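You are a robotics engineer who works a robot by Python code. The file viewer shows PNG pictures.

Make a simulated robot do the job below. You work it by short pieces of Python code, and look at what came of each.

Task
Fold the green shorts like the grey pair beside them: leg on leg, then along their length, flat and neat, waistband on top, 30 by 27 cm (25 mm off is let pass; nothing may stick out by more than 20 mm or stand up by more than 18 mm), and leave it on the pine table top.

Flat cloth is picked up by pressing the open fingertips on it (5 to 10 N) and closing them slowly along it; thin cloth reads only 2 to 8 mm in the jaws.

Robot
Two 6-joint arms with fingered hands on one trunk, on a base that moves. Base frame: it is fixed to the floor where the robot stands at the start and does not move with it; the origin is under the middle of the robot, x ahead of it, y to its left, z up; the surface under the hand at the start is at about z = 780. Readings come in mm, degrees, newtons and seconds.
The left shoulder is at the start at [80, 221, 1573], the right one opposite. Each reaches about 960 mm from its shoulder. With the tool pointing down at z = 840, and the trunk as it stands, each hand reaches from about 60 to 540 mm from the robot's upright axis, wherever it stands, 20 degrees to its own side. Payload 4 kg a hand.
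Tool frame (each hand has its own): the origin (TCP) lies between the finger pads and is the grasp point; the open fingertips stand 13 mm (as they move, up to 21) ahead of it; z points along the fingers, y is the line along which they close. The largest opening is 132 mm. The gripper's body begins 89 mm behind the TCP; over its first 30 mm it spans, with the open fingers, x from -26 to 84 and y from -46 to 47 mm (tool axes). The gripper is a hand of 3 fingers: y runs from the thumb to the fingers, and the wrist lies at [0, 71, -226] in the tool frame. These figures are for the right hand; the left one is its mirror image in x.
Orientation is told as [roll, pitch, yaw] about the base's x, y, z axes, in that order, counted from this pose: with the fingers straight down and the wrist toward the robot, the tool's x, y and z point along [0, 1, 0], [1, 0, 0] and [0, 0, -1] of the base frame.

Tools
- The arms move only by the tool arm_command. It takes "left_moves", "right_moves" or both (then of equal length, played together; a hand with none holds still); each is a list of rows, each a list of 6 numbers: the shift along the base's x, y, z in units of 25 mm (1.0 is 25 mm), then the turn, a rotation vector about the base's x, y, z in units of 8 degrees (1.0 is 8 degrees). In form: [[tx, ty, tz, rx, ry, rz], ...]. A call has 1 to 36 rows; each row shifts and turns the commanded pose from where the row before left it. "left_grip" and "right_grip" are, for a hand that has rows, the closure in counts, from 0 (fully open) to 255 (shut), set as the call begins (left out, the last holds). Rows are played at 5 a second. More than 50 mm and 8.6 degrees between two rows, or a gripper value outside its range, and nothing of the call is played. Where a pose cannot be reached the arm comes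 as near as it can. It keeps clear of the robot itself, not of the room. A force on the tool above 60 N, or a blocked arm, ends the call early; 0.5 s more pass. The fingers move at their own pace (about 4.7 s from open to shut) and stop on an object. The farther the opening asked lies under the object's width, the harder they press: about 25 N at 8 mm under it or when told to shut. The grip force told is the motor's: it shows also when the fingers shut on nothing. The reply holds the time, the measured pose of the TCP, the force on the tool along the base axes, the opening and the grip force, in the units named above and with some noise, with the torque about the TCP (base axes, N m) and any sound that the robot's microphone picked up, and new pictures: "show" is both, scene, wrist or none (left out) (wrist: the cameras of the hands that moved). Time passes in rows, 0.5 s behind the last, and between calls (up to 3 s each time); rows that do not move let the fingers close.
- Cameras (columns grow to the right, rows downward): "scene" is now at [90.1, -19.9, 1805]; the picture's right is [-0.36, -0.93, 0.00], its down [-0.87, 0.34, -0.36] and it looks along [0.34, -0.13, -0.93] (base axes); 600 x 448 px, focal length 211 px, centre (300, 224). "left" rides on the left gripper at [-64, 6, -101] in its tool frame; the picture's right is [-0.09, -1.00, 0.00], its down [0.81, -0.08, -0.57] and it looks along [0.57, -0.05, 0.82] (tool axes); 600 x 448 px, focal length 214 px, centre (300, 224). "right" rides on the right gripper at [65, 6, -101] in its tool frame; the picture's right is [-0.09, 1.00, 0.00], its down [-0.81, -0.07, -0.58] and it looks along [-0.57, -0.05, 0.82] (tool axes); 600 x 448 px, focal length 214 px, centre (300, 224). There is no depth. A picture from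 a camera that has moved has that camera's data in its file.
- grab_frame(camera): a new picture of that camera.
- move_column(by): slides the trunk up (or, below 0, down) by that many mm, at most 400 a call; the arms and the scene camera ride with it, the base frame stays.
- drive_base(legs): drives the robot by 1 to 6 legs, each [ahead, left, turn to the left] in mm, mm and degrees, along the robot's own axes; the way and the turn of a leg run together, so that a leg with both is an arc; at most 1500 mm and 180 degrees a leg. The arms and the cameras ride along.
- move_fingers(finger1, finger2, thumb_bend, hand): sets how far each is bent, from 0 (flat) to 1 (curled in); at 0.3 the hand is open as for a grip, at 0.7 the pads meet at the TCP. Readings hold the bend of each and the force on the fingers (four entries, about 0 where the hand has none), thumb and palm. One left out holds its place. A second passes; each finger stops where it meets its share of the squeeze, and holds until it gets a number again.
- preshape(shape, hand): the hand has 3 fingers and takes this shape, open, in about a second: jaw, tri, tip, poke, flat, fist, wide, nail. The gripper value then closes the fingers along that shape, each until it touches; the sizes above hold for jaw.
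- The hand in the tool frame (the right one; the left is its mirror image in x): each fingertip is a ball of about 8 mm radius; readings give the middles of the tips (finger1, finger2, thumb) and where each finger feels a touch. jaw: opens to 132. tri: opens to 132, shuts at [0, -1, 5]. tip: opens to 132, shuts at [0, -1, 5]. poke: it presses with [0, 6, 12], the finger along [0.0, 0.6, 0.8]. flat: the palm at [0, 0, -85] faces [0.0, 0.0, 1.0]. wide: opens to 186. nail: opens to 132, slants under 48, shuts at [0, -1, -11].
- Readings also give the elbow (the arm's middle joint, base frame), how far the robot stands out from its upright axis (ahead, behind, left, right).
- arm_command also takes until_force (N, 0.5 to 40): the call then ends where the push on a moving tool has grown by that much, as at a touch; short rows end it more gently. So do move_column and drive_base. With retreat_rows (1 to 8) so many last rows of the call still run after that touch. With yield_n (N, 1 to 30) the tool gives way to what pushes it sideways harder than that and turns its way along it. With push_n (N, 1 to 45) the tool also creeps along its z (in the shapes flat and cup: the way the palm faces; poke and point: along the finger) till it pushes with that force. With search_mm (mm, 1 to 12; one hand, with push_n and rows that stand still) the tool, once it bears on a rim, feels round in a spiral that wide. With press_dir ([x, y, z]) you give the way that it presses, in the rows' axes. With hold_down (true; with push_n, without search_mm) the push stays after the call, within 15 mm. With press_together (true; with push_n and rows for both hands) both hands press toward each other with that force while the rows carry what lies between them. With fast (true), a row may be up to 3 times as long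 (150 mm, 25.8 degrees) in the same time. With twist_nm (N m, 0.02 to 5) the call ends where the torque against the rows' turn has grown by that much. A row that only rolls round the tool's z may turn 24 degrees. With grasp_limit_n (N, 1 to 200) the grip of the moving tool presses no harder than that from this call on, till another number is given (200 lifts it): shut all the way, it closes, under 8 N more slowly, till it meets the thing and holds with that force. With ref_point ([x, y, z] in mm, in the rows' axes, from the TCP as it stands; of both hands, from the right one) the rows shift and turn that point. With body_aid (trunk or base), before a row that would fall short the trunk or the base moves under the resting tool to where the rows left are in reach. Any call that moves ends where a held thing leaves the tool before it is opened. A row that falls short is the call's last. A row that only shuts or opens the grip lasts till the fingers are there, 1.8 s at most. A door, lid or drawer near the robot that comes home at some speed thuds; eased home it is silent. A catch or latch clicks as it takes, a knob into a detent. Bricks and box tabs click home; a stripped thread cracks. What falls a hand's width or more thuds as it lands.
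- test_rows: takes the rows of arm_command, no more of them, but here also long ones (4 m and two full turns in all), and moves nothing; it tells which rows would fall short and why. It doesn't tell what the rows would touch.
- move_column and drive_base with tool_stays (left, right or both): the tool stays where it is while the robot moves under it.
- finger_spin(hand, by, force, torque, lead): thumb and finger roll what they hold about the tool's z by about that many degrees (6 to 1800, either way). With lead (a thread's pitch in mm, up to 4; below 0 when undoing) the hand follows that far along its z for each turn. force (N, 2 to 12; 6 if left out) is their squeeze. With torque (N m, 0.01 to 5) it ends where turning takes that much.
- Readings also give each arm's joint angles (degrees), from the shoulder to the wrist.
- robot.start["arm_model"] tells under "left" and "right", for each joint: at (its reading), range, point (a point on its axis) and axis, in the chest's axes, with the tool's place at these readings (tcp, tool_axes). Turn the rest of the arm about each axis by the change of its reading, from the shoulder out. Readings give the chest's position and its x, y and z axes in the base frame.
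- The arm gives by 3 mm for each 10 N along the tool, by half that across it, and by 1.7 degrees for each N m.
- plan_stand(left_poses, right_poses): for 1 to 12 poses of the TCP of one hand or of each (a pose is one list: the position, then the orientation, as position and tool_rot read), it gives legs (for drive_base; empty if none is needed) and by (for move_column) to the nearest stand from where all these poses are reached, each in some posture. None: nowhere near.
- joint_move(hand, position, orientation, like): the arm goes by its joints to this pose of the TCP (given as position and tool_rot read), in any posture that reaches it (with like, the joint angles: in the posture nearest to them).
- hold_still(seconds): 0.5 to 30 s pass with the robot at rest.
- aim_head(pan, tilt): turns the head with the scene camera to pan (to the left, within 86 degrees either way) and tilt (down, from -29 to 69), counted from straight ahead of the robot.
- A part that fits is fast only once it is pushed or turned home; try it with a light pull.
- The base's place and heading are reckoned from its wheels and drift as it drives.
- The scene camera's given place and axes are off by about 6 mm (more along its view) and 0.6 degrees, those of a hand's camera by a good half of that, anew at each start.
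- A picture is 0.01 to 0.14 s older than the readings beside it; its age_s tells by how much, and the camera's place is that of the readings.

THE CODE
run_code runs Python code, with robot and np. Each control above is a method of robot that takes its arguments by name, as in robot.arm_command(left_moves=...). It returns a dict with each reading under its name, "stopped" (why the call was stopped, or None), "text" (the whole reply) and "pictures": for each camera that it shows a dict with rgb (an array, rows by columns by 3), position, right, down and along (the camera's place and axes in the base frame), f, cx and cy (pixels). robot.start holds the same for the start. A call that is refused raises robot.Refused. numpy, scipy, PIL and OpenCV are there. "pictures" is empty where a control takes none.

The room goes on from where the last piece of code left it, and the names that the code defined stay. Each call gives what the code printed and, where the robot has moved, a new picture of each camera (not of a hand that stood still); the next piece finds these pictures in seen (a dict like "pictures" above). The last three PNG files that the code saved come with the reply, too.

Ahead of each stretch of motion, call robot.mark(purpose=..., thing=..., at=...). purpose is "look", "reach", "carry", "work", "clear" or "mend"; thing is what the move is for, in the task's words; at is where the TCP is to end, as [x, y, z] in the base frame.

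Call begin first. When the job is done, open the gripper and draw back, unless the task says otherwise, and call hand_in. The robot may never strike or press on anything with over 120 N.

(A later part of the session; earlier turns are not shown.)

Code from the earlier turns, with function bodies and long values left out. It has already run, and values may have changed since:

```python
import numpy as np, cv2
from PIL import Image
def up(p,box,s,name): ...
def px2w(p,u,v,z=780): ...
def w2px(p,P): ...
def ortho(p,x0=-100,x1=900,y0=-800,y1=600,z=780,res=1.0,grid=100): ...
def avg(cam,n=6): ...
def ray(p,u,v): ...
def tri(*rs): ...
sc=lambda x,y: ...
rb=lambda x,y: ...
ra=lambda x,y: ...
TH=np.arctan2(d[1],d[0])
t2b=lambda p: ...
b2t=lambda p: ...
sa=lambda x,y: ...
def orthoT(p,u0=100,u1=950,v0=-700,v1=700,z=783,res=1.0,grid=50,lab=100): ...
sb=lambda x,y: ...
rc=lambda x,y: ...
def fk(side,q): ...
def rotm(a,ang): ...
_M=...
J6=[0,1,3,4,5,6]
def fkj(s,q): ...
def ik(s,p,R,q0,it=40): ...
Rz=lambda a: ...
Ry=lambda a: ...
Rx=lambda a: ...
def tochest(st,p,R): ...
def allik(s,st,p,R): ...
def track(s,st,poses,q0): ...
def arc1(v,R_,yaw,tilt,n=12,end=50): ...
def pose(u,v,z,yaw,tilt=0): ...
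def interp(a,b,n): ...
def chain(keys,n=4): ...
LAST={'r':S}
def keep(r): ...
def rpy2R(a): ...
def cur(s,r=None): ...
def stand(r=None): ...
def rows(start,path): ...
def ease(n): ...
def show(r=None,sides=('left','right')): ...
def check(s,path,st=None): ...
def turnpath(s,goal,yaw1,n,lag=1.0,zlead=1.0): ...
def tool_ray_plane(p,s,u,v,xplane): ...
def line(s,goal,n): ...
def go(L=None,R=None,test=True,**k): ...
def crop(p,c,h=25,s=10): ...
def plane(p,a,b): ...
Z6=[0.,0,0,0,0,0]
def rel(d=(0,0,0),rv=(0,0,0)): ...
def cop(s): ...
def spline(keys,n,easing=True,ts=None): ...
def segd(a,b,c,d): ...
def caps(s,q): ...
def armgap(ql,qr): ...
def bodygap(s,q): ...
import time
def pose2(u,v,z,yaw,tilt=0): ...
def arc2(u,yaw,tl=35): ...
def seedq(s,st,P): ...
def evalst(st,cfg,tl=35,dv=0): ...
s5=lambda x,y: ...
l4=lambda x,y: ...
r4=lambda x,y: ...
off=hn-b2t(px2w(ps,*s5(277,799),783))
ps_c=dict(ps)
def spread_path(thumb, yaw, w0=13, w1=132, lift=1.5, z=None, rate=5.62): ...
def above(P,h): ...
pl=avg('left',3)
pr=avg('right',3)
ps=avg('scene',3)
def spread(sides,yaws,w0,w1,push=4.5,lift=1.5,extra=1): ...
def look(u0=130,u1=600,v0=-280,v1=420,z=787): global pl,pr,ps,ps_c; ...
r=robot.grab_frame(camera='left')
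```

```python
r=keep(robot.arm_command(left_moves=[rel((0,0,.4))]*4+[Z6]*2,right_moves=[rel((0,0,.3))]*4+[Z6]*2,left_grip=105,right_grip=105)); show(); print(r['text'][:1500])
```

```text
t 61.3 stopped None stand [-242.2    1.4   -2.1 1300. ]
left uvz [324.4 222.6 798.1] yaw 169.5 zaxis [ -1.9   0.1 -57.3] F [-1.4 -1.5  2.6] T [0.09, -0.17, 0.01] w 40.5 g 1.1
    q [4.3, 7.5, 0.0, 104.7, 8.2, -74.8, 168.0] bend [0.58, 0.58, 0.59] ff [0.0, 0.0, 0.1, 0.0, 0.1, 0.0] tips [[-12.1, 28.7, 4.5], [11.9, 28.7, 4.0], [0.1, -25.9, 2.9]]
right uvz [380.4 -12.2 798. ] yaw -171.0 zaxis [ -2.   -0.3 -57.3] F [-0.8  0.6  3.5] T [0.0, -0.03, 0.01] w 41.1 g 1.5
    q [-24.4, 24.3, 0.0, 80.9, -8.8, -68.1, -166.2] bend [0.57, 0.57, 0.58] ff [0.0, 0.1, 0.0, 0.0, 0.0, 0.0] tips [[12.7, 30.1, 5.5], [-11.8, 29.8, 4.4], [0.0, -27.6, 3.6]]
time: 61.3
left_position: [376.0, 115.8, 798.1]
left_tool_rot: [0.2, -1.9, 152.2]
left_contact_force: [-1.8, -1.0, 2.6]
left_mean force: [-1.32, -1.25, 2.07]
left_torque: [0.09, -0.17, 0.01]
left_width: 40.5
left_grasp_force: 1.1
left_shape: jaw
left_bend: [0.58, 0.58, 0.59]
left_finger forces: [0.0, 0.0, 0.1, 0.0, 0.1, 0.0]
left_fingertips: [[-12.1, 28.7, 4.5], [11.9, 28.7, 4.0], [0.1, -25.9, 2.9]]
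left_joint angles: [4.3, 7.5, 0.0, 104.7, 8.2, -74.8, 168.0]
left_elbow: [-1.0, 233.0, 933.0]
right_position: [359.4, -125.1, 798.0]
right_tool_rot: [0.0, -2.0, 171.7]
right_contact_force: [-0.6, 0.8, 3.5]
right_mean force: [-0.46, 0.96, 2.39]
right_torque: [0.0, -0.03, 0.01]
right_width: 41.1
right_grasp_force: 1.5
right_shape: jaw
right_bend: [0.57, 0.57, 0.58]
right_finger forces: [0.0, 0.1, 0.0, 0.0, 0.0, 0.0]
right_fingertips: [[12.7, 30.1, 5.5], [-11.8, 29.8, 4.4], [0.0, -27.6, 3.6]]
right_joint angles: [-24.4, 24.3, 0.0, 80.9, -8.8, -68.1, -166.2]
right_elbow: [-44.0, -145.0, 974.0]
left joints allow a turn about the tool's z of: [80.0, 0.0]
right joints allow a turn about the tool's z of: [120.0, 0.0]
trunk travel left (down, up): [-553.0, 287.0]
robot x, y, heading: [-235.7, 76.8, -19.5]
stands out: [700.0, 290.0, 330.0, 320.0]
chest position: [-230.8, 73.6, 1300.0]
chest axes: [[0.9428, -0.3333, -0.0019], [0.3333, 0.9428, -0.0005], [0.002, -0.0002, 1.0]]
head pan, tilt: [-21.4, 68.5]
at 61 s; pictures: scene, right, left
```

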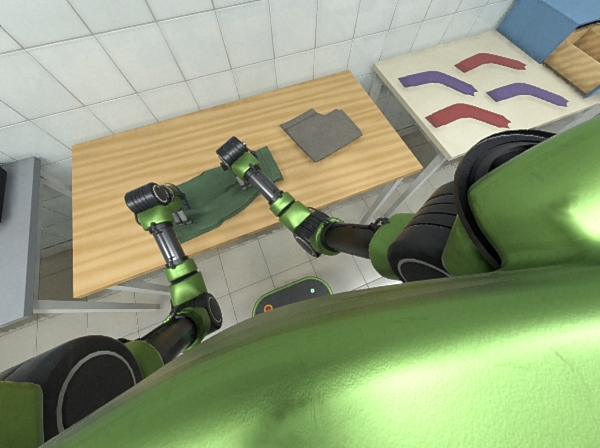

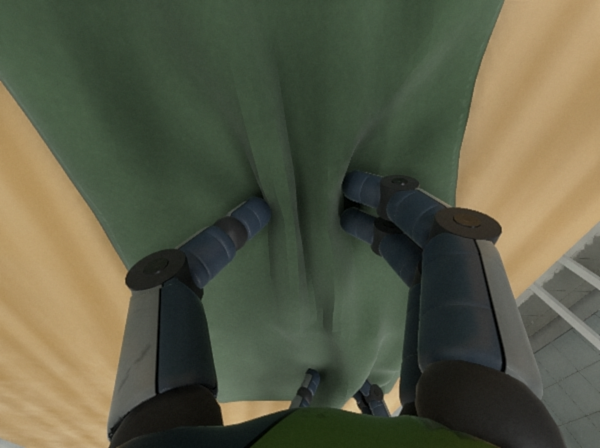

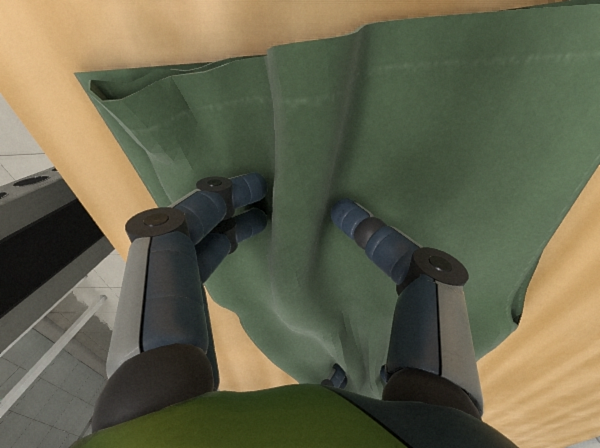

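```python
r=keep(robot.arm_command(left_moves=[rel((0,0,d)) for d in (3,7,11,11,6)],right_moves=[rel((0,0,d)) for d in (3,7,11,11,6)])); show()
look()
```

```text
t 62.9 stopped None stand [-241.4    1.6   -2.1 1300. ]
left uvz [325.  222.7 835. ] yaw 169.6 zaxis [ -2.    0.2 -57.3] F [-0.6 -0.3  0.3] T [0.02, -0.09, -0.01] w 77.0 g 0.1
    q [4.3, 9.3, 0.0, 108.9, 7.9, -80.8, 168.9] bend [0.47, 0.47, 0.47] ff [0.0, 0.0, 0.0, 0.1, 0.0, 0.1] tips [[-11.8, 46.1, 5.0], [12.6, 45.5, 4.8], [0.7, -48.1, 3.8]]
right uvz [380.2 -12.1 834.3] yaw -171.1 zaxis [ -2.   -0.3 -57.3] F [-0.4  0.2 -0.4] T [-0.05, -0.08, 0.0] w 76.1 g 0.2
    q [-24.4, 25.4, 0.0, 85.5, -8.5, -73.7, -167.0] bend [0.47, 0.47, 0.47] ff [0.0, 0.0, 0.1, 0.0, 0.0, 0.1] tips [[11.9, 46.3, 6.1], [-12.3, 46.3, 5.1], [-0.1, -47.0, 4.0]]
at 63 s; pictures: scene, right, left, a.png
```

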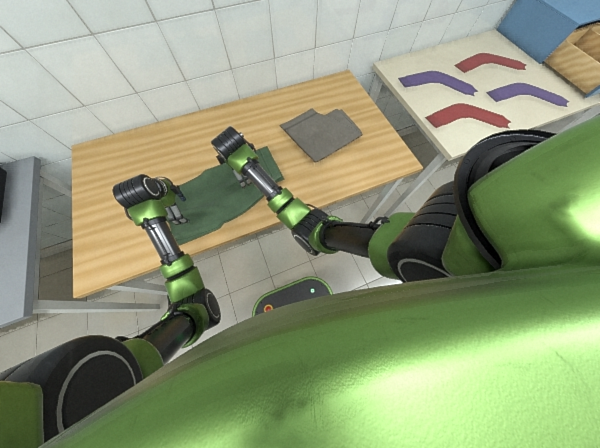

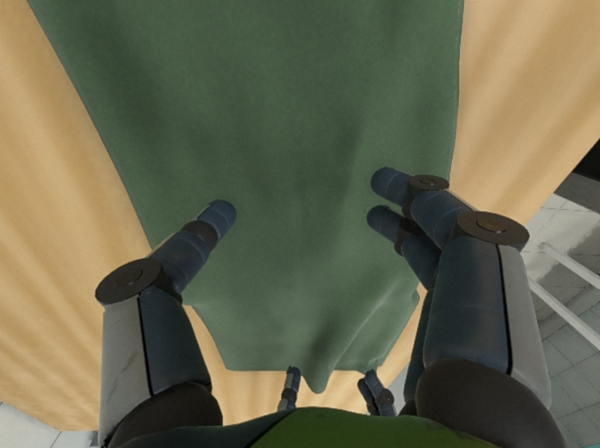

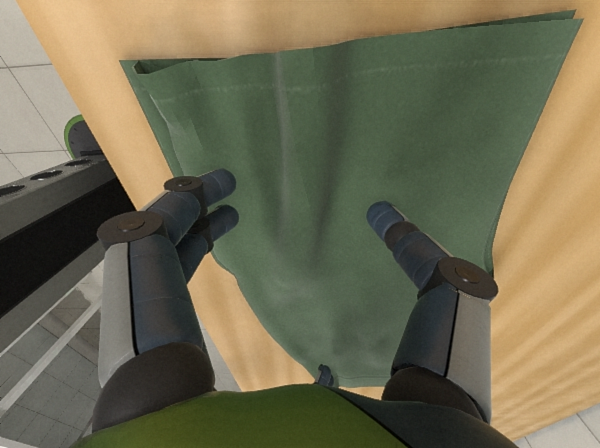

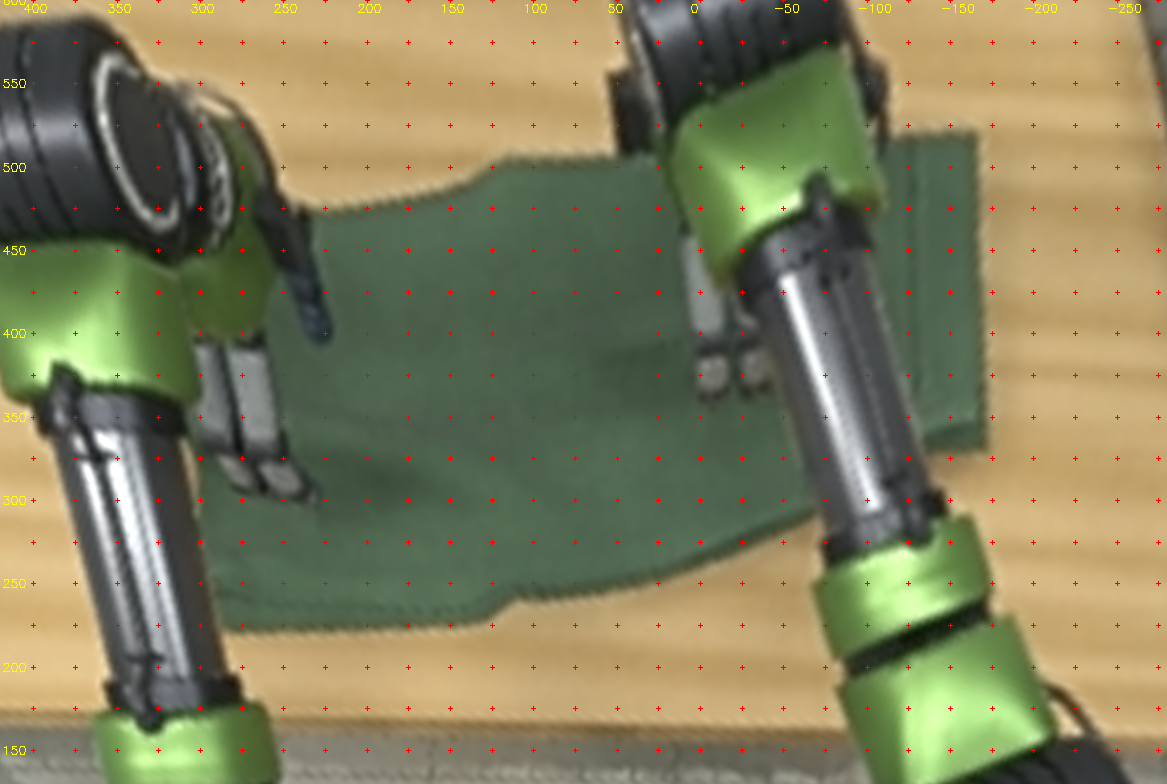

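```python
for nm,uv,z in (('bottom outer',(119.5,59.5),783),('top outer',(133,65),792),('bottom inner',(575,10),783),('top inner',(583,19),787)): print(nm,b2t(px2w(pl,*uv,z)).round())
a=orthoT(pl,180,540,60,340,z=786,res=0.4,grid=25,lab=50); b=orthoT(pr,180,540,-130,150,z=786,res=0.4,grid=25,lab=50)
Image.fromarray(np.hstack([a,b])).save('a.png')
up(pr,(170,250,450,420),5,'b.png'); up(pl,(100,0,400,260),4,'c.png')
```

```text
bottom outer [225. 304. 783.]
top outer [238. 300. 792.]
bottom inner [467. 302. 783.]
top inner [469. 298. 787.]
at 63 s; pictures: a.png, b.png, c.png
```

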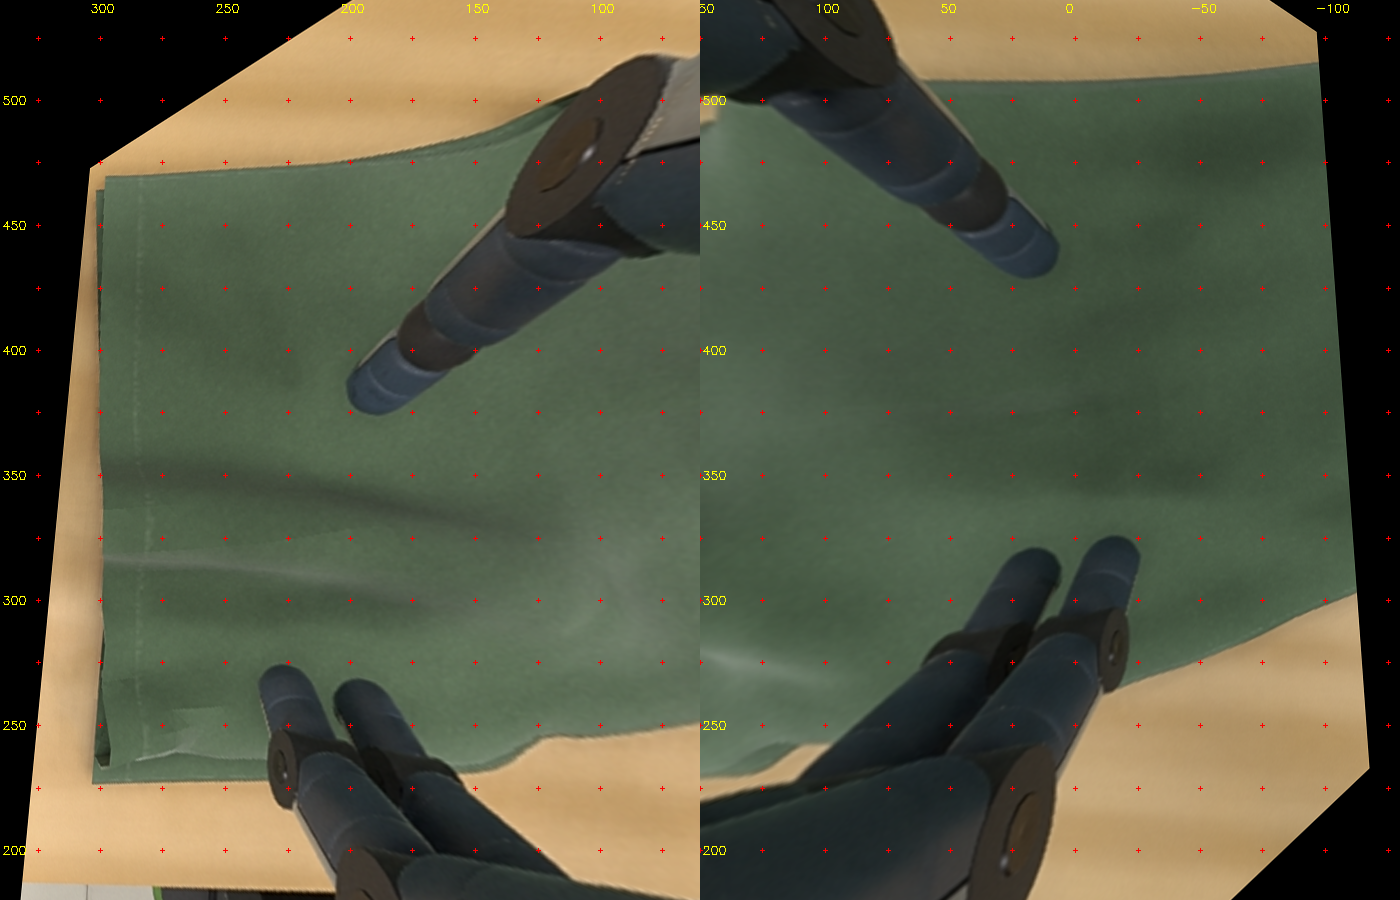

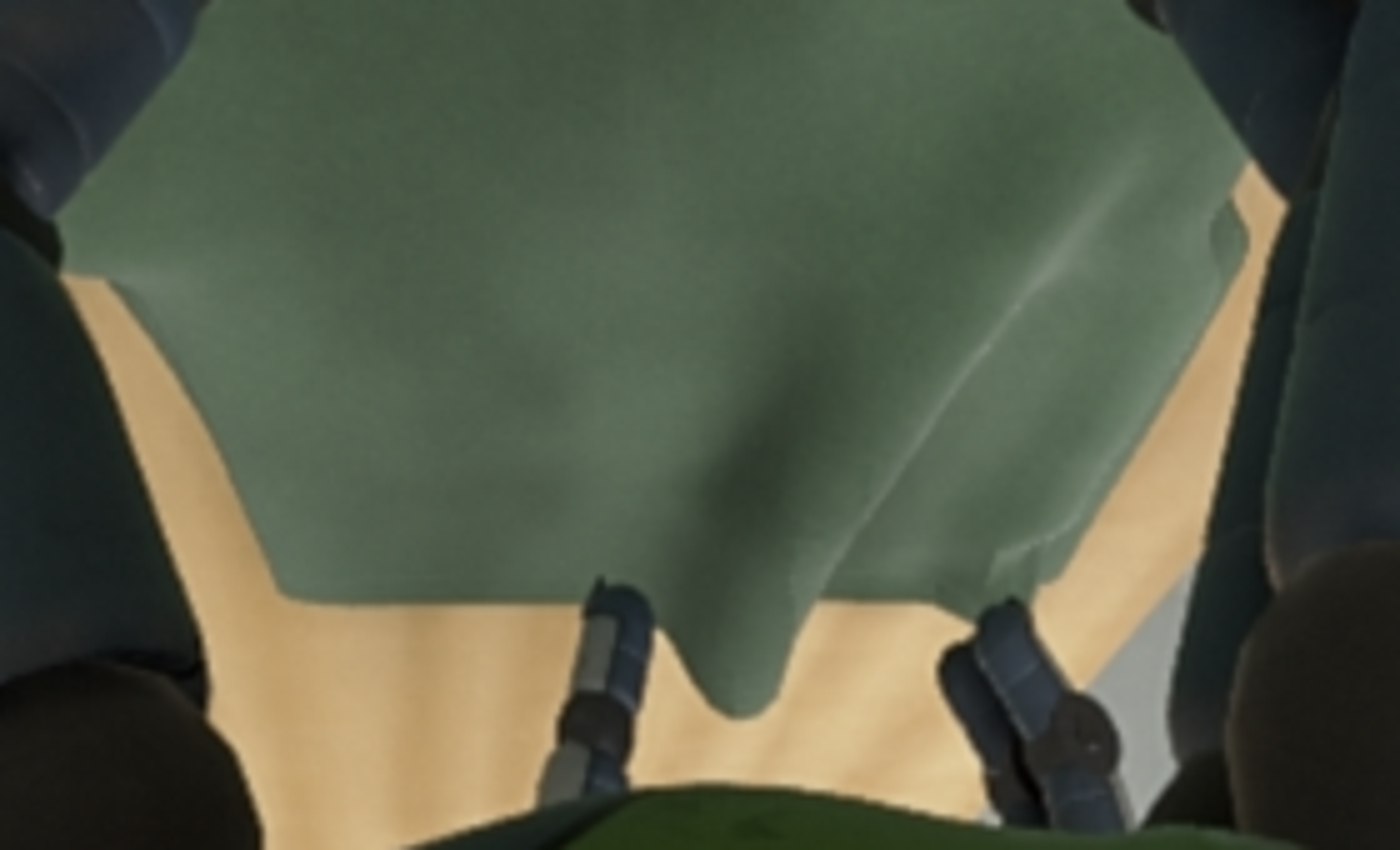

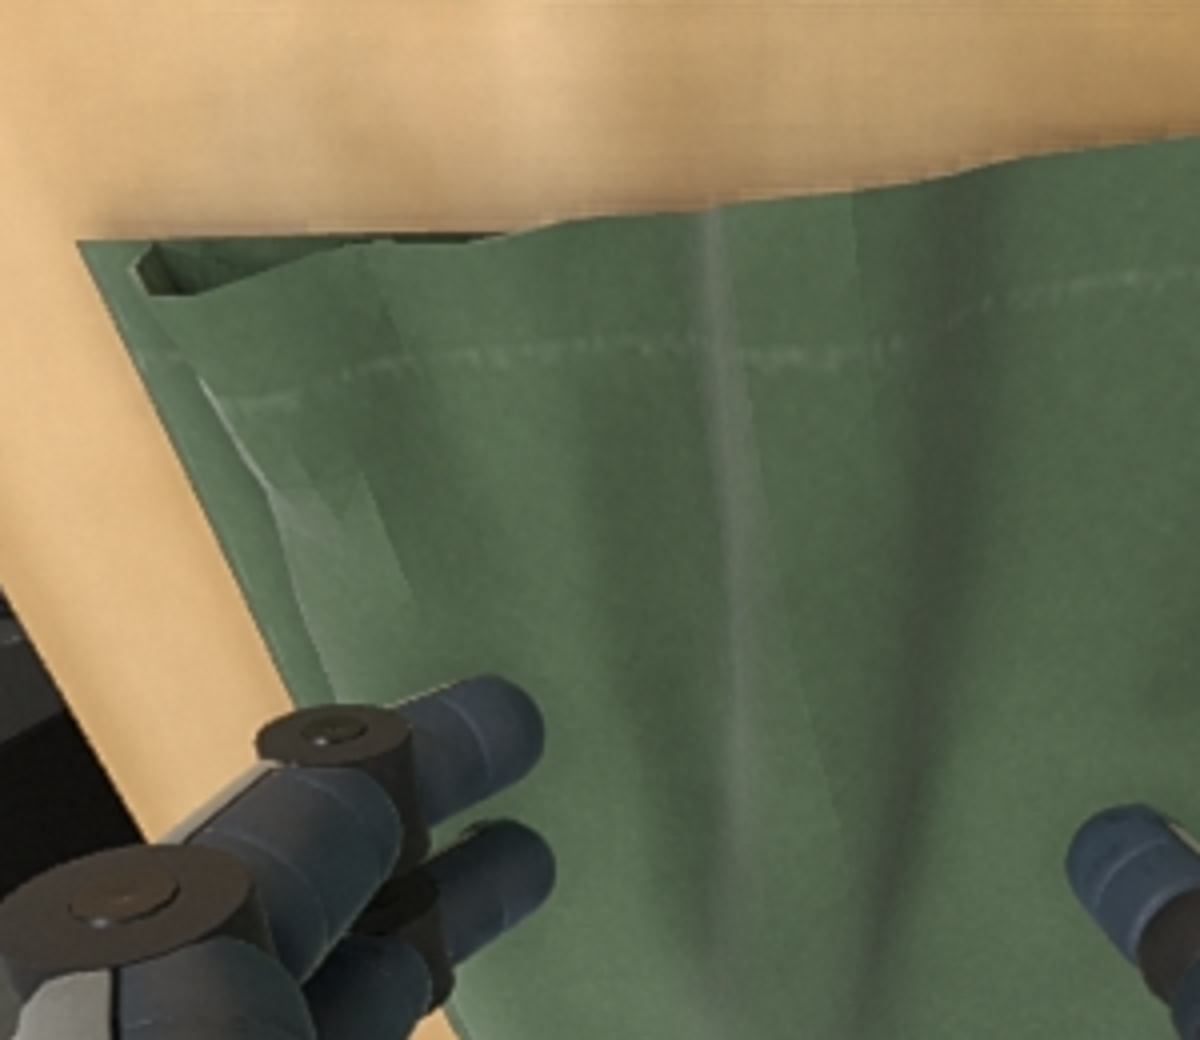

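```python
robot.mark(purpose='mend',thing='green shorts: draw the ridge out of the legs',at=t2b([503,262,801]).tolist())
L=spline([cur('left'),pose(375,228,846,171,0),pose(440,250,838,172,2),pose(466,262,805,173,3)],9,ts=[0,.3,.65,1])
check('left',L); r=go(L)
r=keep(robot.arm_command(left_moves=[Z6]*4,push_n=4)); show(r,['left'])
```

```text
left err 0.0 at [] min [  4.3  11.2  76.7   7.6 -80.2 166.1] max [  7.6  26.7 106.5   9.4 -61.6 169.5] step 6.1
t 65.2 stopped None stand [-240.8    1.7   -2.1 1300. ]
left uvz [466.2 262.3 804.6] yaw 173.1 zaxis [  2.9   0.1 -57.2] F [-0.6 -0.7  1. ] T [0.08, -0.06, 0.04] w 77.0 g 0.0
    q [7.6, 26.2, 0.0, 78.2, 9.0, -62.2, 166.4] bend [0.47, 0.47, 0.47] ff [0.1, 0.0, 0.1, 0.0, 0.1, 0.0] tips [[-11.8, 46.1, 5.0], [12.6, 45.5, 4.8], [0.7, -48.1, 3.8]]
t 66.3 stopped None stand [-240.9    1.7   -2.1 1300. ]
left uvz [465.9 262.2 802.1] yaw 173.1 zaxis [  2.9   0.2 -57.2] F [-0.4 -0.8  1.7] T [0.14, 0.01, 0.05] w 77.0 g 0.1
    q [7.5, 26.1, 0.0, 77.8, 9.0, -61.8, 166.4] bend [0.47, 0.47, 0.47] ff [0.1, 0.1, 0.1, 0.1, 0.0, 0.0] tips [[-12.1, 47.3, 5.1], [12.6, 45.5, 4.8], [0.7, -48.1, 3.8]]
at 66 s; pictures: scene, left
```

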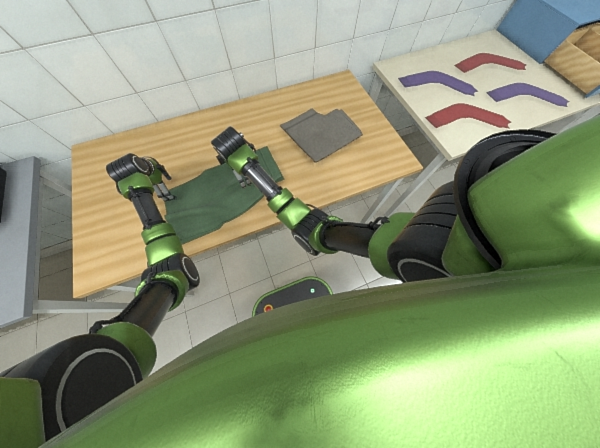

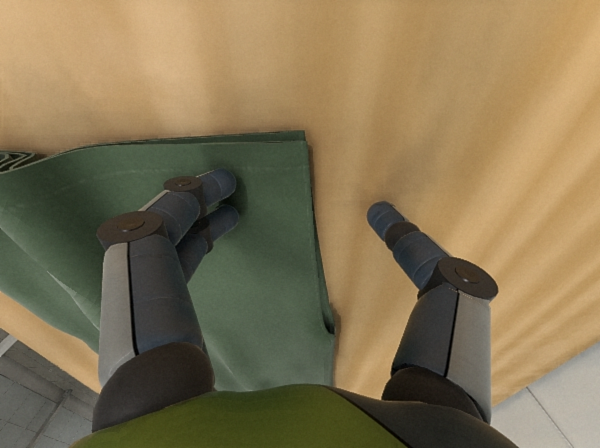

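```python
up(seen['left'],(0,110,150,220),8,'b.png')
r=keep(robot.arm_command(left_moves=[Z6]*2+[rel((d,0,0)) for d in (3,5,6,6,6,6,5,3)],push_n=4.5)); show(r,['left'])
look()
```

```text
t 68.9 stopped None stand [-241.3    1.5   -2.1 1300. ]
left uvz [505.2 261.9 800.4] yaw 173.1 zaxis [  2.6   0.2 -57.2] F [-3.  -1.1  3.5] T [0.14, -0.04, 0.06] w 76.8 g 0.0
    q [7.1, 33.2, 0.0, 66.0, 9.1, -57.4, 166.0] bend [0.47, 0.46, 0.47] ff [0.1, 0.1, 0.1, 0.1, 0.0, 0.1] tips [[-12.1, 47.3, 5.1], [12.5, 47.6, 4.5], [0.7, -48.1, 3.8]]
at 69 s; pictures: scene, left, b.png, a.png
```

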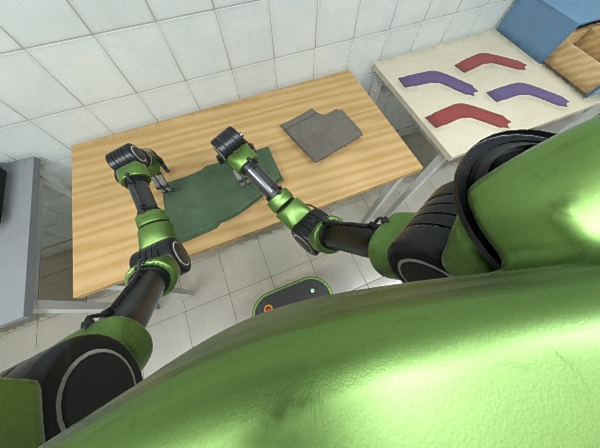

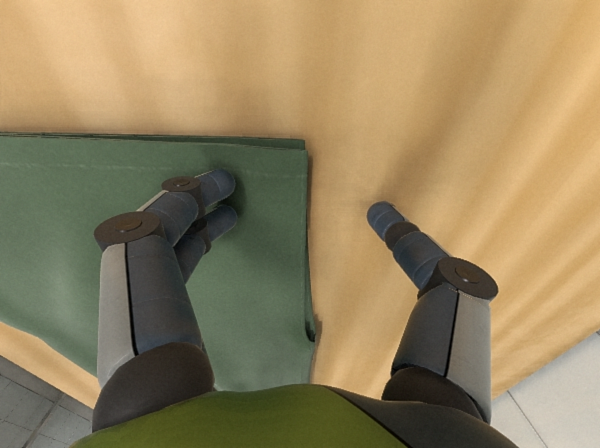

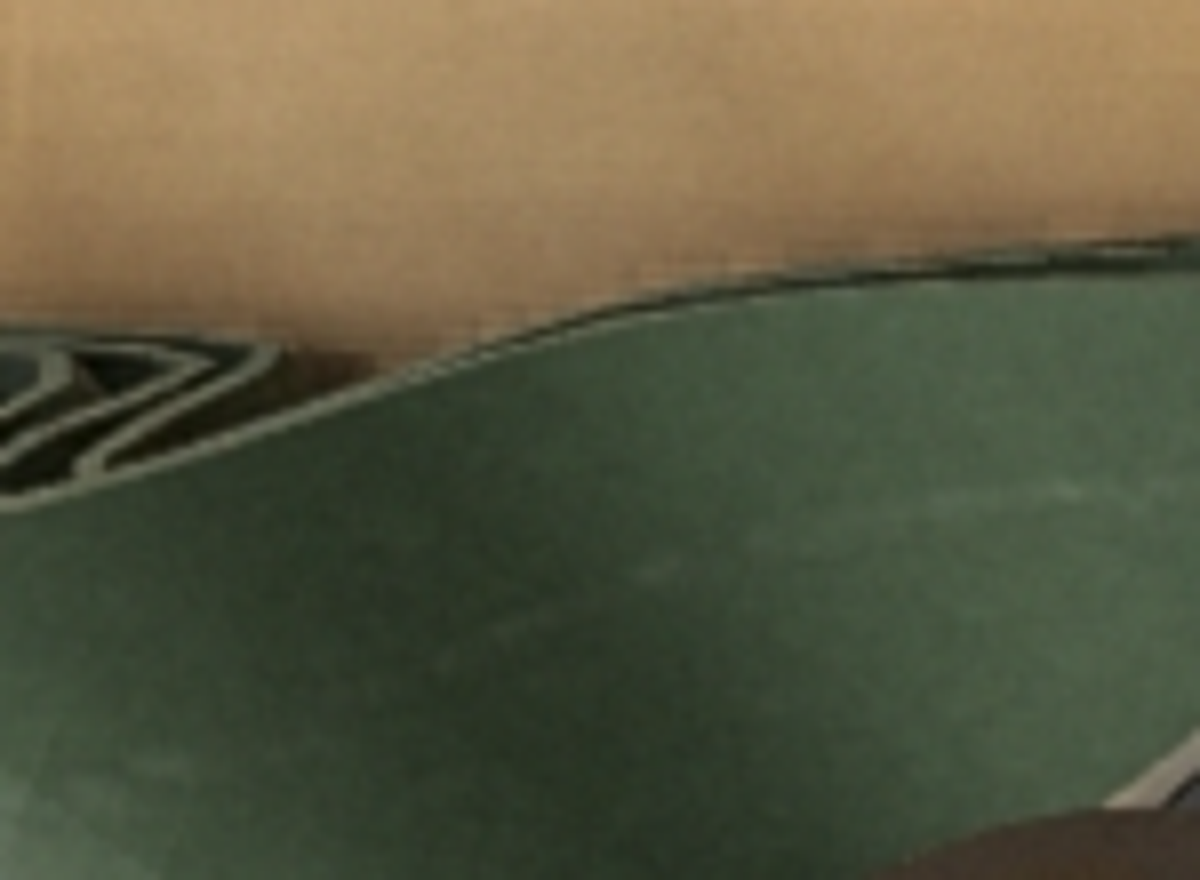

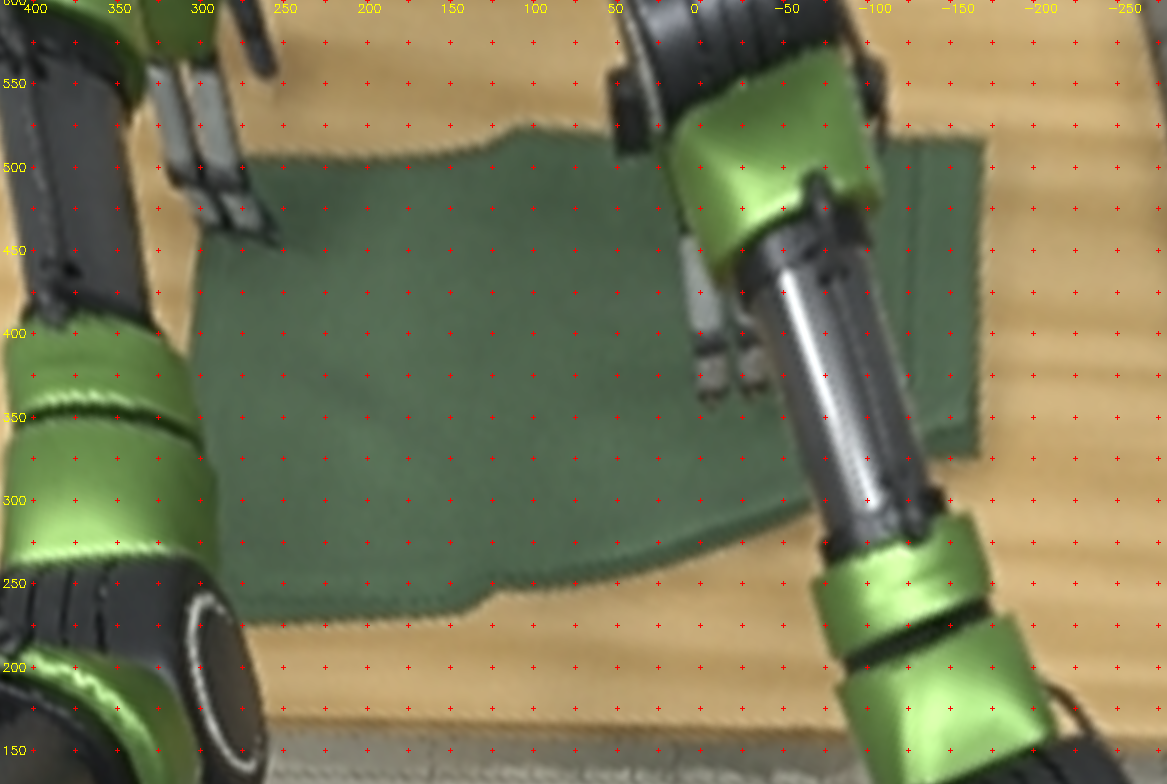

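```python
up(pr,(170,250,450,420),5,'b.png')
def half(u,yaw,h,tl=25):
    if h==0: return [pose2(u,-138,840,yaw),pose2(u,-138,800,yaw),pose2(u,-55,905,yaw,4),pose2(u,40,985,yaw,10)]
    return [pose2(u,170,985,yaw,10),pose2(u,255,905,yaw,18),pose2(u,322,810,yaw,tl),pose2(u,390,808,yaw,0)]
def evalhalf(st,cfg,h,tl=25):
    Q={}
    for s,(u,yaw) in cfg.items():
        K=half(u,yaw,h,tl); q=seedq(s,st,K[0])
        if q is None: return None
        qs,es=track(s,st,K,q)
        if es.max()>1: return None
        Q[s]=qs
    ag=min(armgap(a,b) for a,b in zip(Q['left'],Q['right'])); bg=min(bodygap(s,q) for s in Q for q in Q[s])
    jm=min(min((Q[s]-_M[s]['lo'])[:,J6].min(),(_M[s]['hi']-Q[s])[:,J6].min()) for s in Q)
    return round(ag),round(bg),round(jm)
cfgs={'A':dict(left=(492,90),right=(352,90)),'A2':dict(left=(492,80),right=(352,110)),'B':dict(left=(492,90),right=(352,-90)),'C':dict(left=(352,90),right=(492,-90)),'D':dict(left=(352,100),right=(492,100))}
import itertools
t0=time.time(); RES={}
for nm,cfg in cfgs.items():
  for u,hd,zc in itertools.product((-160,-80,-10),(-45,-30,-15,0,20),(1300,1400,1500)):
    for h,vs in ((0,(-100,0,100,200,300)),(1,(150,250,350,450,550))):
        for v in vs:
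            e=evalhalf((u,v,hd,zc),cfg,h)
            if e: RES[(nm,u,hd,zc,h,v)]=e
    if time.time()-t0>170: break
  print(nm,time.time()-t0,sum(k[0]==nm and k[4]==0 for k in RES),sum(k[0]==nm and k[4]==1 for k in RES))
score=lambda e:min(e[0]*1.0,(e[1]-135)*.7,e[2]*3)
for nm in cfgs:
    out=[]
    for k,e in RES.items():
        if k[0]==nm and k[4]==0:
            for k2,e2 in RES.items():
                if k2[:4]==k[:4] and k2[4]==1: out.append((min(score(e),score(e2)),k,k2[5],e,e2))
    out.sort(key=lambda x:-x[0]+0.03*abs(x[2]-x[1][5]))
    for x in out[:5]: print(x)
```

```text
A 14.694632291793823 6 24
A2 28.64716339111328 28 49
B 43.00753474235535 49 40
C 58.031941652297974 47 30
D 73.44210577011108 27 38
(-10.0, ('A', -10, -45, 1400, 0, 300), 550, (15, 193, 1), (-10, 174, 11))
(-16.0, ('A', -10, -45, 1500, 0, 200), 550, (-16, 170, 2), (-1, 174, 20))
(-22.0, ('A', -80, -45, 1400, 0, 300), 550, (5, 195, 5), (-22, 179, 14))
(-30.0, ('A', -160, -45, 1300, 0, 300), 550, (5, 204, 4), (-30, 185, 12))
(-47.0, ('A', -10, -45, 1400, 0, 300), 450, (15, 193, 1), (-47, 146, 3))
(10.0, ('A2', -10, -45, 1400, 0, 300), 550, (43, 193, 11), (10, 174, 21))
(13.0, ('A2', -10, -30, 1500, 0, 200), 550, (13, 190, 8), (29, 193, 27))
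(10.0, ('A2', -10, -45, 1400, 0, 200), 550, (29, 169, 4), (10, 174, 21))
(6, ('A2', -10, -45, 1300, 0, 300), 550, (56, 193, 2), (8, 174, 10))
(5.0, ('A2', -80, -30, 1300, 0, 300), 550, (41, 215, 2), (5, 198, 10))
(18.0, ('B', -10, -30, 1500, 0, 200), 350, (18, 210, 9), (18, 179, 8))
(18.0, ('B', -10, -15, 1500, 0, 100), 250, (18, 209, 16), (18, 180, 15))
(18.0, ('B', -160, -15, 1400, 0, 0), 250, (18, 216, 12), (18, 203, 6))
(18.0, ('B', -80, -30, 1500, 0, 100), 350, (18, 202, 19), (18, 186, 11))
(18.0, ('B', -80, -15, 1500, 0, 0), 250, (18, 203, 19), (18, 190, 15))
(18.0, ('C', -10, 0, 1400, 0, 0), 150, (18, 202, 10), (18, 177, 6))
(18.0, ('C', -10, 0, 1500, 0, 100), 250, (18, 190, 16), (18, 189, 15))
(18.0, ('C', -10, 20, 1500, 0, 0), 150, (18, 179, 20), (18, 208, 18))
(15, ('C', -80, 20, 1400, 0, 0), 150, (18, 188, 7), (18, 215, 5))
(18.0, ('C', -80, 20, 1500, 0, 0), 250, (18, 188, 20), (18, 201, 12))
(-50.0, ('D', -10, -30, 1300, 0, 300), 450, (-43, 211, 1), (-50, 181, 2))
(-52.0, ('D', -80, -15, 1300, 0, 300), 450, (-49, 208, 2), (-52, 207, 3))
(-55.0, ('D', -10, -15, 1400, 0, 300), 550, (-52, 192, 6), (-55, 196, 6))
(-57.0, ('D', -80, -30, 1300, 0, 300), 550, (-57, 226, 8), (-50, 206, 5))
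(-58.0, ('D', -80, -15, 1300, 0, 300), 550, (-49, 208, 2), (-58, 212, 9))
at 69 s; pictures: b.png
```

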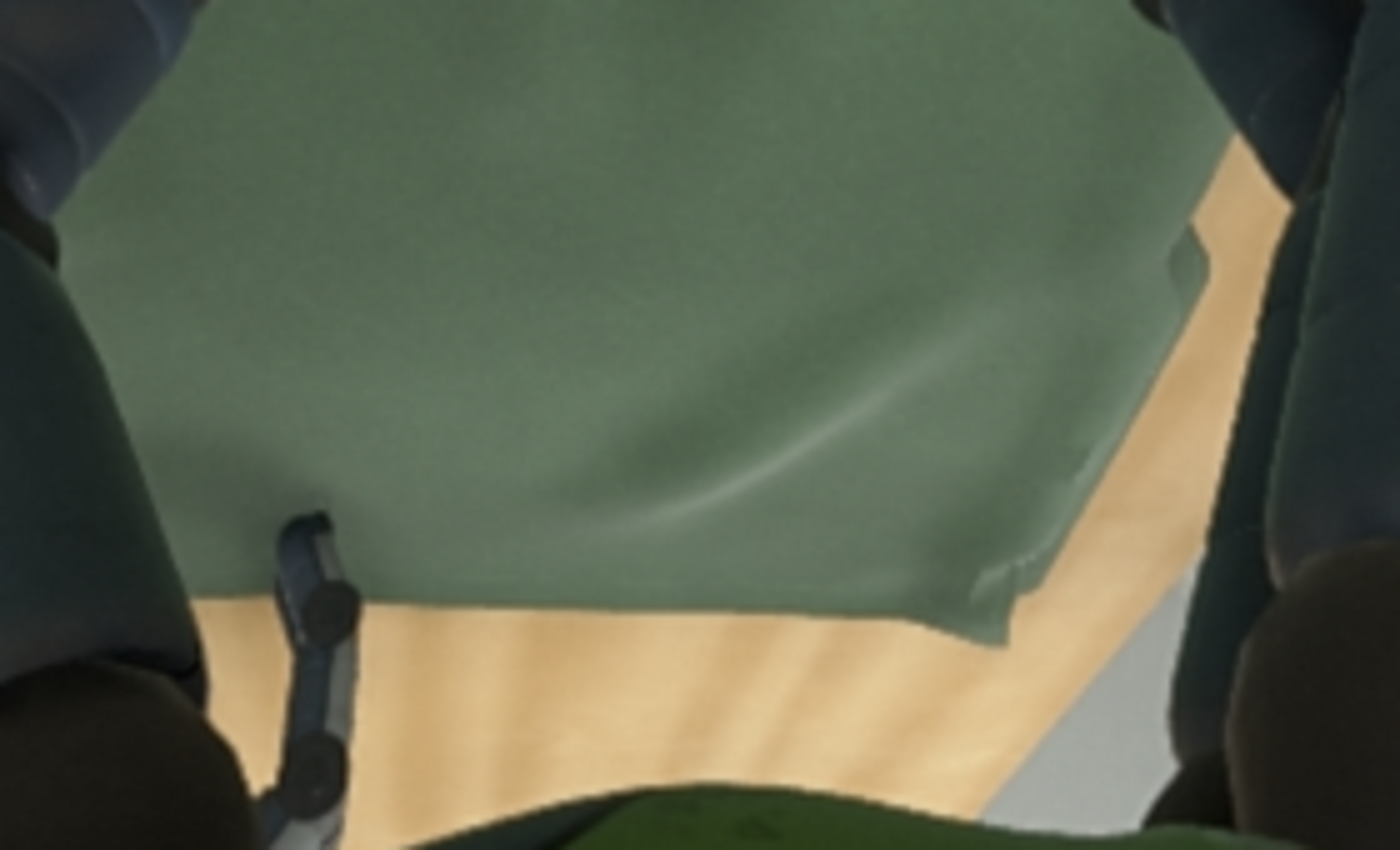

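```python
cfg=dict(left=(352,90),right=(494,-90)); RES={}
for u,hd,zc in itertools.product((-60,-10),(-2,8,18),(1400,1450,1500)):
    for h,vs in ((0,(0,40,80,120)),(1,(80,120,160,200,240))):
        for v in vs:
            e=evalhalf((u,v,hd,zc),cfg,h,28)
            if e: RES[(u,hd,zc,h,v)]=e
sc2=lambda e:min((e[1]-135)*.4,e[2])
for dv in (0,80,120,160):
    out=[(min(sc2(e),sc2(RES[k[:3]+(1,k[4]+dv)])),k,e,RES[k[:3]+(1,k[4]+dv)]) for k,e in RES.items() if k[3]==0 and k[:3]+(1,k[4]+dv) in RES]
    out.sort(key=lambda x:-x[0]); print('dv',dv); [print('  ',x) for x in out[:5]]
```

```text
dv 0
   (4, (-10, 18, 1450, 0, 120), (-13, 159, 4), (20, 210, 10))
   (0, (-10, 18, 1400, 0, 80), (-11, 167, 0), (20, 214, 2))
dv 80
   (13, (-10, 8, 1500, 0, 120), (1, 176, 13), (20, 202, 17))
   (12.4, (-10, 18, 1500, 0, 80), (5, 166, 15), (20, 208, 18))
   (10, (-10, 18, 1450, 0, 40), (17, 174, 10), (20, 210, 10))
   (9, (-10, 8, 1450, 0, 80), (14, 182, 9), (20, 199, 13))
   (8, (-60, 8, 1450, 0, 120), (7, 184, 8), (20, 212, 11))
dv 120
   (16, (-10, 8, 1500, 0, 80), (19, 182, 16), (20, 202, 17))
   (15.600000000000001, (-10, 18, 1500, 0, 40), (20, 174, 17), (20, 208, 18))
   (13, (-10, 8, 1500, 0, 120), (1, 176, 13), (20, 203, 14))
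   (12.4, (-10, 18, 1500, 0, 80), (5, 166, 15), (20, 205, 15))
   (12, (-10, 8, 1450, 0, 40), (20, 188, 12), (20, 199, 13))
dv 160
   (18, (-10, 18, 1500, 0, 0), (20, 182, 20), (20, 208, 18))
   (17, (-10, 8, 1500, 0, 40), (20, 188, 19), (20, 202, 17))
   (16, (-60, 18, 1500, 0, 40), (20, 182, 18), (20, 207, 16))
   (15, (-10, 18, 1500, 0, 40), (20, 174, 17), (20, 205, 15))
   (14, (-10, 8, 1500, 0, 80), (19, 182, 16), (20, 203, 14))
at 69 s; pictures: none, as the robot has not moved
```

```python
ST2=(-10,50,8,1500); st0=stand()
L1=spline([cur('left'),pose(503,260,828,171,1),pose(465,205,858,150,0),pose(410,130,865,125,0)],11,ts=[0,.2,.55,1])
R1=spline([cur('right'),pose(410,-60,858,178,0),pose(450,-120,865,160,0)],11)
ql=check('left',L1); qr=check('right',R1); print(min(armgap(a,b) for a,b in zip(ql,qr)))
a,b=ql[-1],qr[-1]
for st in [tuple(np.array(st0)+(np.array(ST2[:3]+(1300,))-st0)*t) for t in (.25,.5,.75,1)]+[ST2[:3]+(z,) for z in (1370,1440,1500)]:
    a,ea=ik('left',*tochest(st,*L1[-1]),a); b,eb=ik('right',*tochest(st,*R1[-1]),b)
    print(np.round(st),a[J6],b[J6],round(ea),round(eb),round(armgap(a,b)),round(bodygap('left',a)),round(bodygap('right',b)))
n=32; tt=ease(n)
R2=[pose(450+(494-450)*min(1,1.5*t),-120-18*t,865-30*t,160-250*t) for t in tt]
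L2=[pose(410-58*min(1,2*t),130-268*t**2,865-30*t,125-35*t) for t in tt]
qa,ea=track('left',ST2,L2,a); qb,eb=track('right',ST2,R2,b)
print(ea.max(),eb.max(),qb[::4][:,J6].T,[round(armgap(x,y)) for x,y in zip(qa,qb)],[round(bodygap('left',x)) for x in qa[::4]],sep='\n')
```

```text
left err 0.0 at [] min [ -1.2  26.4  65.1   9.5 -87.6 134.5] max [  7.4  35.1  88.1  30.4 -58.4 165.4] step 5.3
right err 0.0 at [] min [ -23.9   26.    76.8  -21.1  -76.  -166.2] max [ -15.    33.2   85.1   -9.   -73.5 -148.4] step 2.8
140.99357176898636
[-183.   14.    0. 1300.] [ -5.9  19.7  98.7  29.3 -89.9 138.1] [ -12.4   22.7   94.1  -20.6  -82.3 -150.8] 0 0 141 252 251
[-126.   26.    3. 1300.] [-11.   13.3 108.   28.1 -91.4 141.5] [  -9.9   13.   108.4  -20.4  -86.6 -152.5] 0 0 141 236 238
[ -68.   38.    5. 1300.] [-16.7   7.1 116.3  26.5 -92.1 144.8] [  -7.2    3.3  121.   -20.3  -89.3 -153.6] 0 0 141 222 224
[ -10.   50.    8. 1300.] [-23.1   1.  123.7  24.5 -91.9 148.3] [  -4.4   -6.8  132.   -20.2  -90.1 -154.1] 0 0 141 212 207
[ -10   50    8 1370] [-23.1  -3.3 115.8  24.8 -80.8 143.2] [  -4.4  -11.3  123.6  -20.6  -78.  -149.6] 0 0 141 210 196
[ -10   50    8 1440] [-23.1  -5.2 105.9  26.1 -70.1 138. ] [  -4.4  -13.3  113.5  -22.   -66.7 -145. ] 0 0 141 209 192
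[ -10   50    8 1500] [-23.1  -5.2  95.8  28.2 -61.2 133. ] [  -4.4  -13.1  103.4  -24.1  -57.5 -140.6] 0 0 142 209 192
0.2950602846980519
50.20498728047772
[[  -5.1   -7.9   -8.3   -5.1    0.5    6.7   11.6   14.4]
 [ -12.5   -8.3   -1.3    6.6   12.8   14.6   11.3    6.7]
 [ 102.7   98.4   90.6   80.6   72.2   68.8   72.4   77.7]
 [ -26.9  -36.9  -39.9  -32.5  -13.5   10.7   28.6   37.3]
 [ -59.6  -73.6  -93.2 -111.7 -115.  -115.  -112.3  -99.1]
 [-135.3 -111.   -85.4  -56.6  -21.2   16.7   48.    70.1]]
[136, 131, 124, 118, 111, 105, 100, 98, 97, 99, 105, 112, 114, 102, 98, 98, 100, 104, 101, 101, 99, 85, 73, 57, 44, 33, 25, 20, 17, 17, 19, 20]
[208, 208, 208, 208, 208, 205, 198, 191]
at 69 s; pictures: none, as the robot has not moved
```

```python
robot.mark(purpose='reach',thing='green shorts, waistband corners',at=t2b([352,-138,800]).tolist())
r=go(L1,R1)
def drive_to(u,v,hd,**k):
    st=stand(); x,y,h=LAST['r']['robot x, y, heading']; b=b2t([x,y,0]); h0=h-np.degrees(TH)
    d=Rz(-h0)@np.array([u-b[0],v-b[1],0]); a=np.radians(hd-h0)
    # the leg is an arc: solve for the body-frame way that ends at d
    M=np.eye(2) if abs(a)<1e-3 else np.array([[np.sin(a),-(1-np.cos(a))],[1-np.cos(a),np.sin(a)]])/a
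    w=np.linalg.solve(M,d[:2]); print('leg',w.round(),round(hd-h0,1))
    r=keep(robot.drive_base(legs=[[float(w[0]),float(w[1]),float(hd-h0)]],**k)); show(r); return r
r=drive_to(-14,50,8,tool_stays='both')
if r['stopped'] is None:
    r=keep(robot.move_column(by=200,tool_stays='both')); show()
look(130,600,-280,420)
```

```text
t 71.7 stopped None stand [-240.5    1.1   -2.1 1300. ]
left uvz [410.8 130.6 864.9] yaw 125.0 zaxis [  0.4  -0.4 -57.3] F [-0.5 -0.4  0.3] T [0.05, -0.09, 0.02] w 77.2 g 0.1
    q [-1.0, 25.8, 0.0, 89.7, 30.7, -87.7, 134.6] bend [0.46, 0.47, 0.47] ff [0.0, 0.0, 0.1, 0.1, 0.1, 0.0] tips [[-11.5, 47.4, 5.9], [12.0, 45.6, 4.4], [0.7, -48.1, 3.8]]
right uvz [ 450.3 -120.7  865. ] yaw 160.2 zaxis [  0.2   0.2 -57.3] F [-0.6  1.  -0.1] T [-0.19, -0.05, -0.02] w 76.6 g 0.1
    q [-14.9, 32.6, 0.0, 78.6, -20.7, -76.5, -148.8] bend [0.47, 0.47, 0.47] ff [0.0, 0.0, 0.0, 0.0, 0.0, 0.0] tips [[11.4, 46.3, 5.3], [-12.3, 46.3, 5.1], [-0.1, -47.0, 4.0]]
leg [236.  35.] 10.2
t 77.1 stopped None stand [ -12.7   49.6    8.2 1300. ]
left uvz [406.8 133.3 864.8] yaw 124.9 zaxis [  0.2  -0.3 -57.3] F [-0.2 -0.2 -0.5] T [0.03, -0.02, 0.03] w 77.2 g 0.1
    q [-22.9, 0.3, 0.0, 124.7, 24.8, -91.8, 147.9] bend [0.46, 0.47, 0.47] ff [0.0, 0.0, 0.0, 0.0, 0.1, 0.1] tips [[-11.5, 47.4, 5.9], [12.0, 45.6, 4.4], [0.7, -48.1, 3.8]]
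right uvz [ 446.8 -117.7  864.9] yaw 160.5 zaxis [  0.2   0.3 -57.3] F [-0.2  0.3 -0.2] T [-0.03, -0.03, -0.01] w 76.6 g 0.0
    q [-4.2, -7.6, 0.0, 133.1, -19.6, -89.8, -154.3] bend [0.47, 0.47, 0.47] ff [0.0, 0.0, 0.0, 0.1, 0.0, 0.0] tips [[11.4, 46.3, 5.3], [-12.3, 46.3, 5.1], [-0.1, -47.0, 4.0]]
t 80.5 stopped None stand [ -13.2   49.7    8.2 1497.6]
left uvz [406.5 133.6 864.6] yaw 124.8 zaxis [  0.2  -0.3 -57.3] F [-1.  -0.7  0. ] T [0.05, -0.16, 0.05] w 77.2 g 0.1
    q [-22.9, -5.8, 0.0, 97.1, 28.6, -61.4, 132.4] bend [0.46, 0.47, 0.47] ff [0.0, 0.0, 0.0, 0.0, 0.0, 0.0] tips [[-11.5, 47.4, 5.9], [12.0, 45.6, 4.4], [0.7, -48.1, 3.8]]
right uvz [ 446.4 -117.3  864.4] yaw 160.5 zaxis [  0.2   0.2 -57.3] F [-0.4  0.2 -0.1] T [-0.05, -0.03, 0.0] w 76.6 g 0.0
    q [-4.3, -13.9, 0.0, 104.6, -23.6, -57.2, -141.0] bend [0.47, 0.47, 0.47] ff [0.0, 0.0, 0.1, 0.1, 0.1, 0.0] tips [[11.4, 46.3, 5.3], [-12.3, 46.3, 5.1], [-0.1, -47.0, 4.0]]
at 81 s; pictures: scene, right, left, a.png
```

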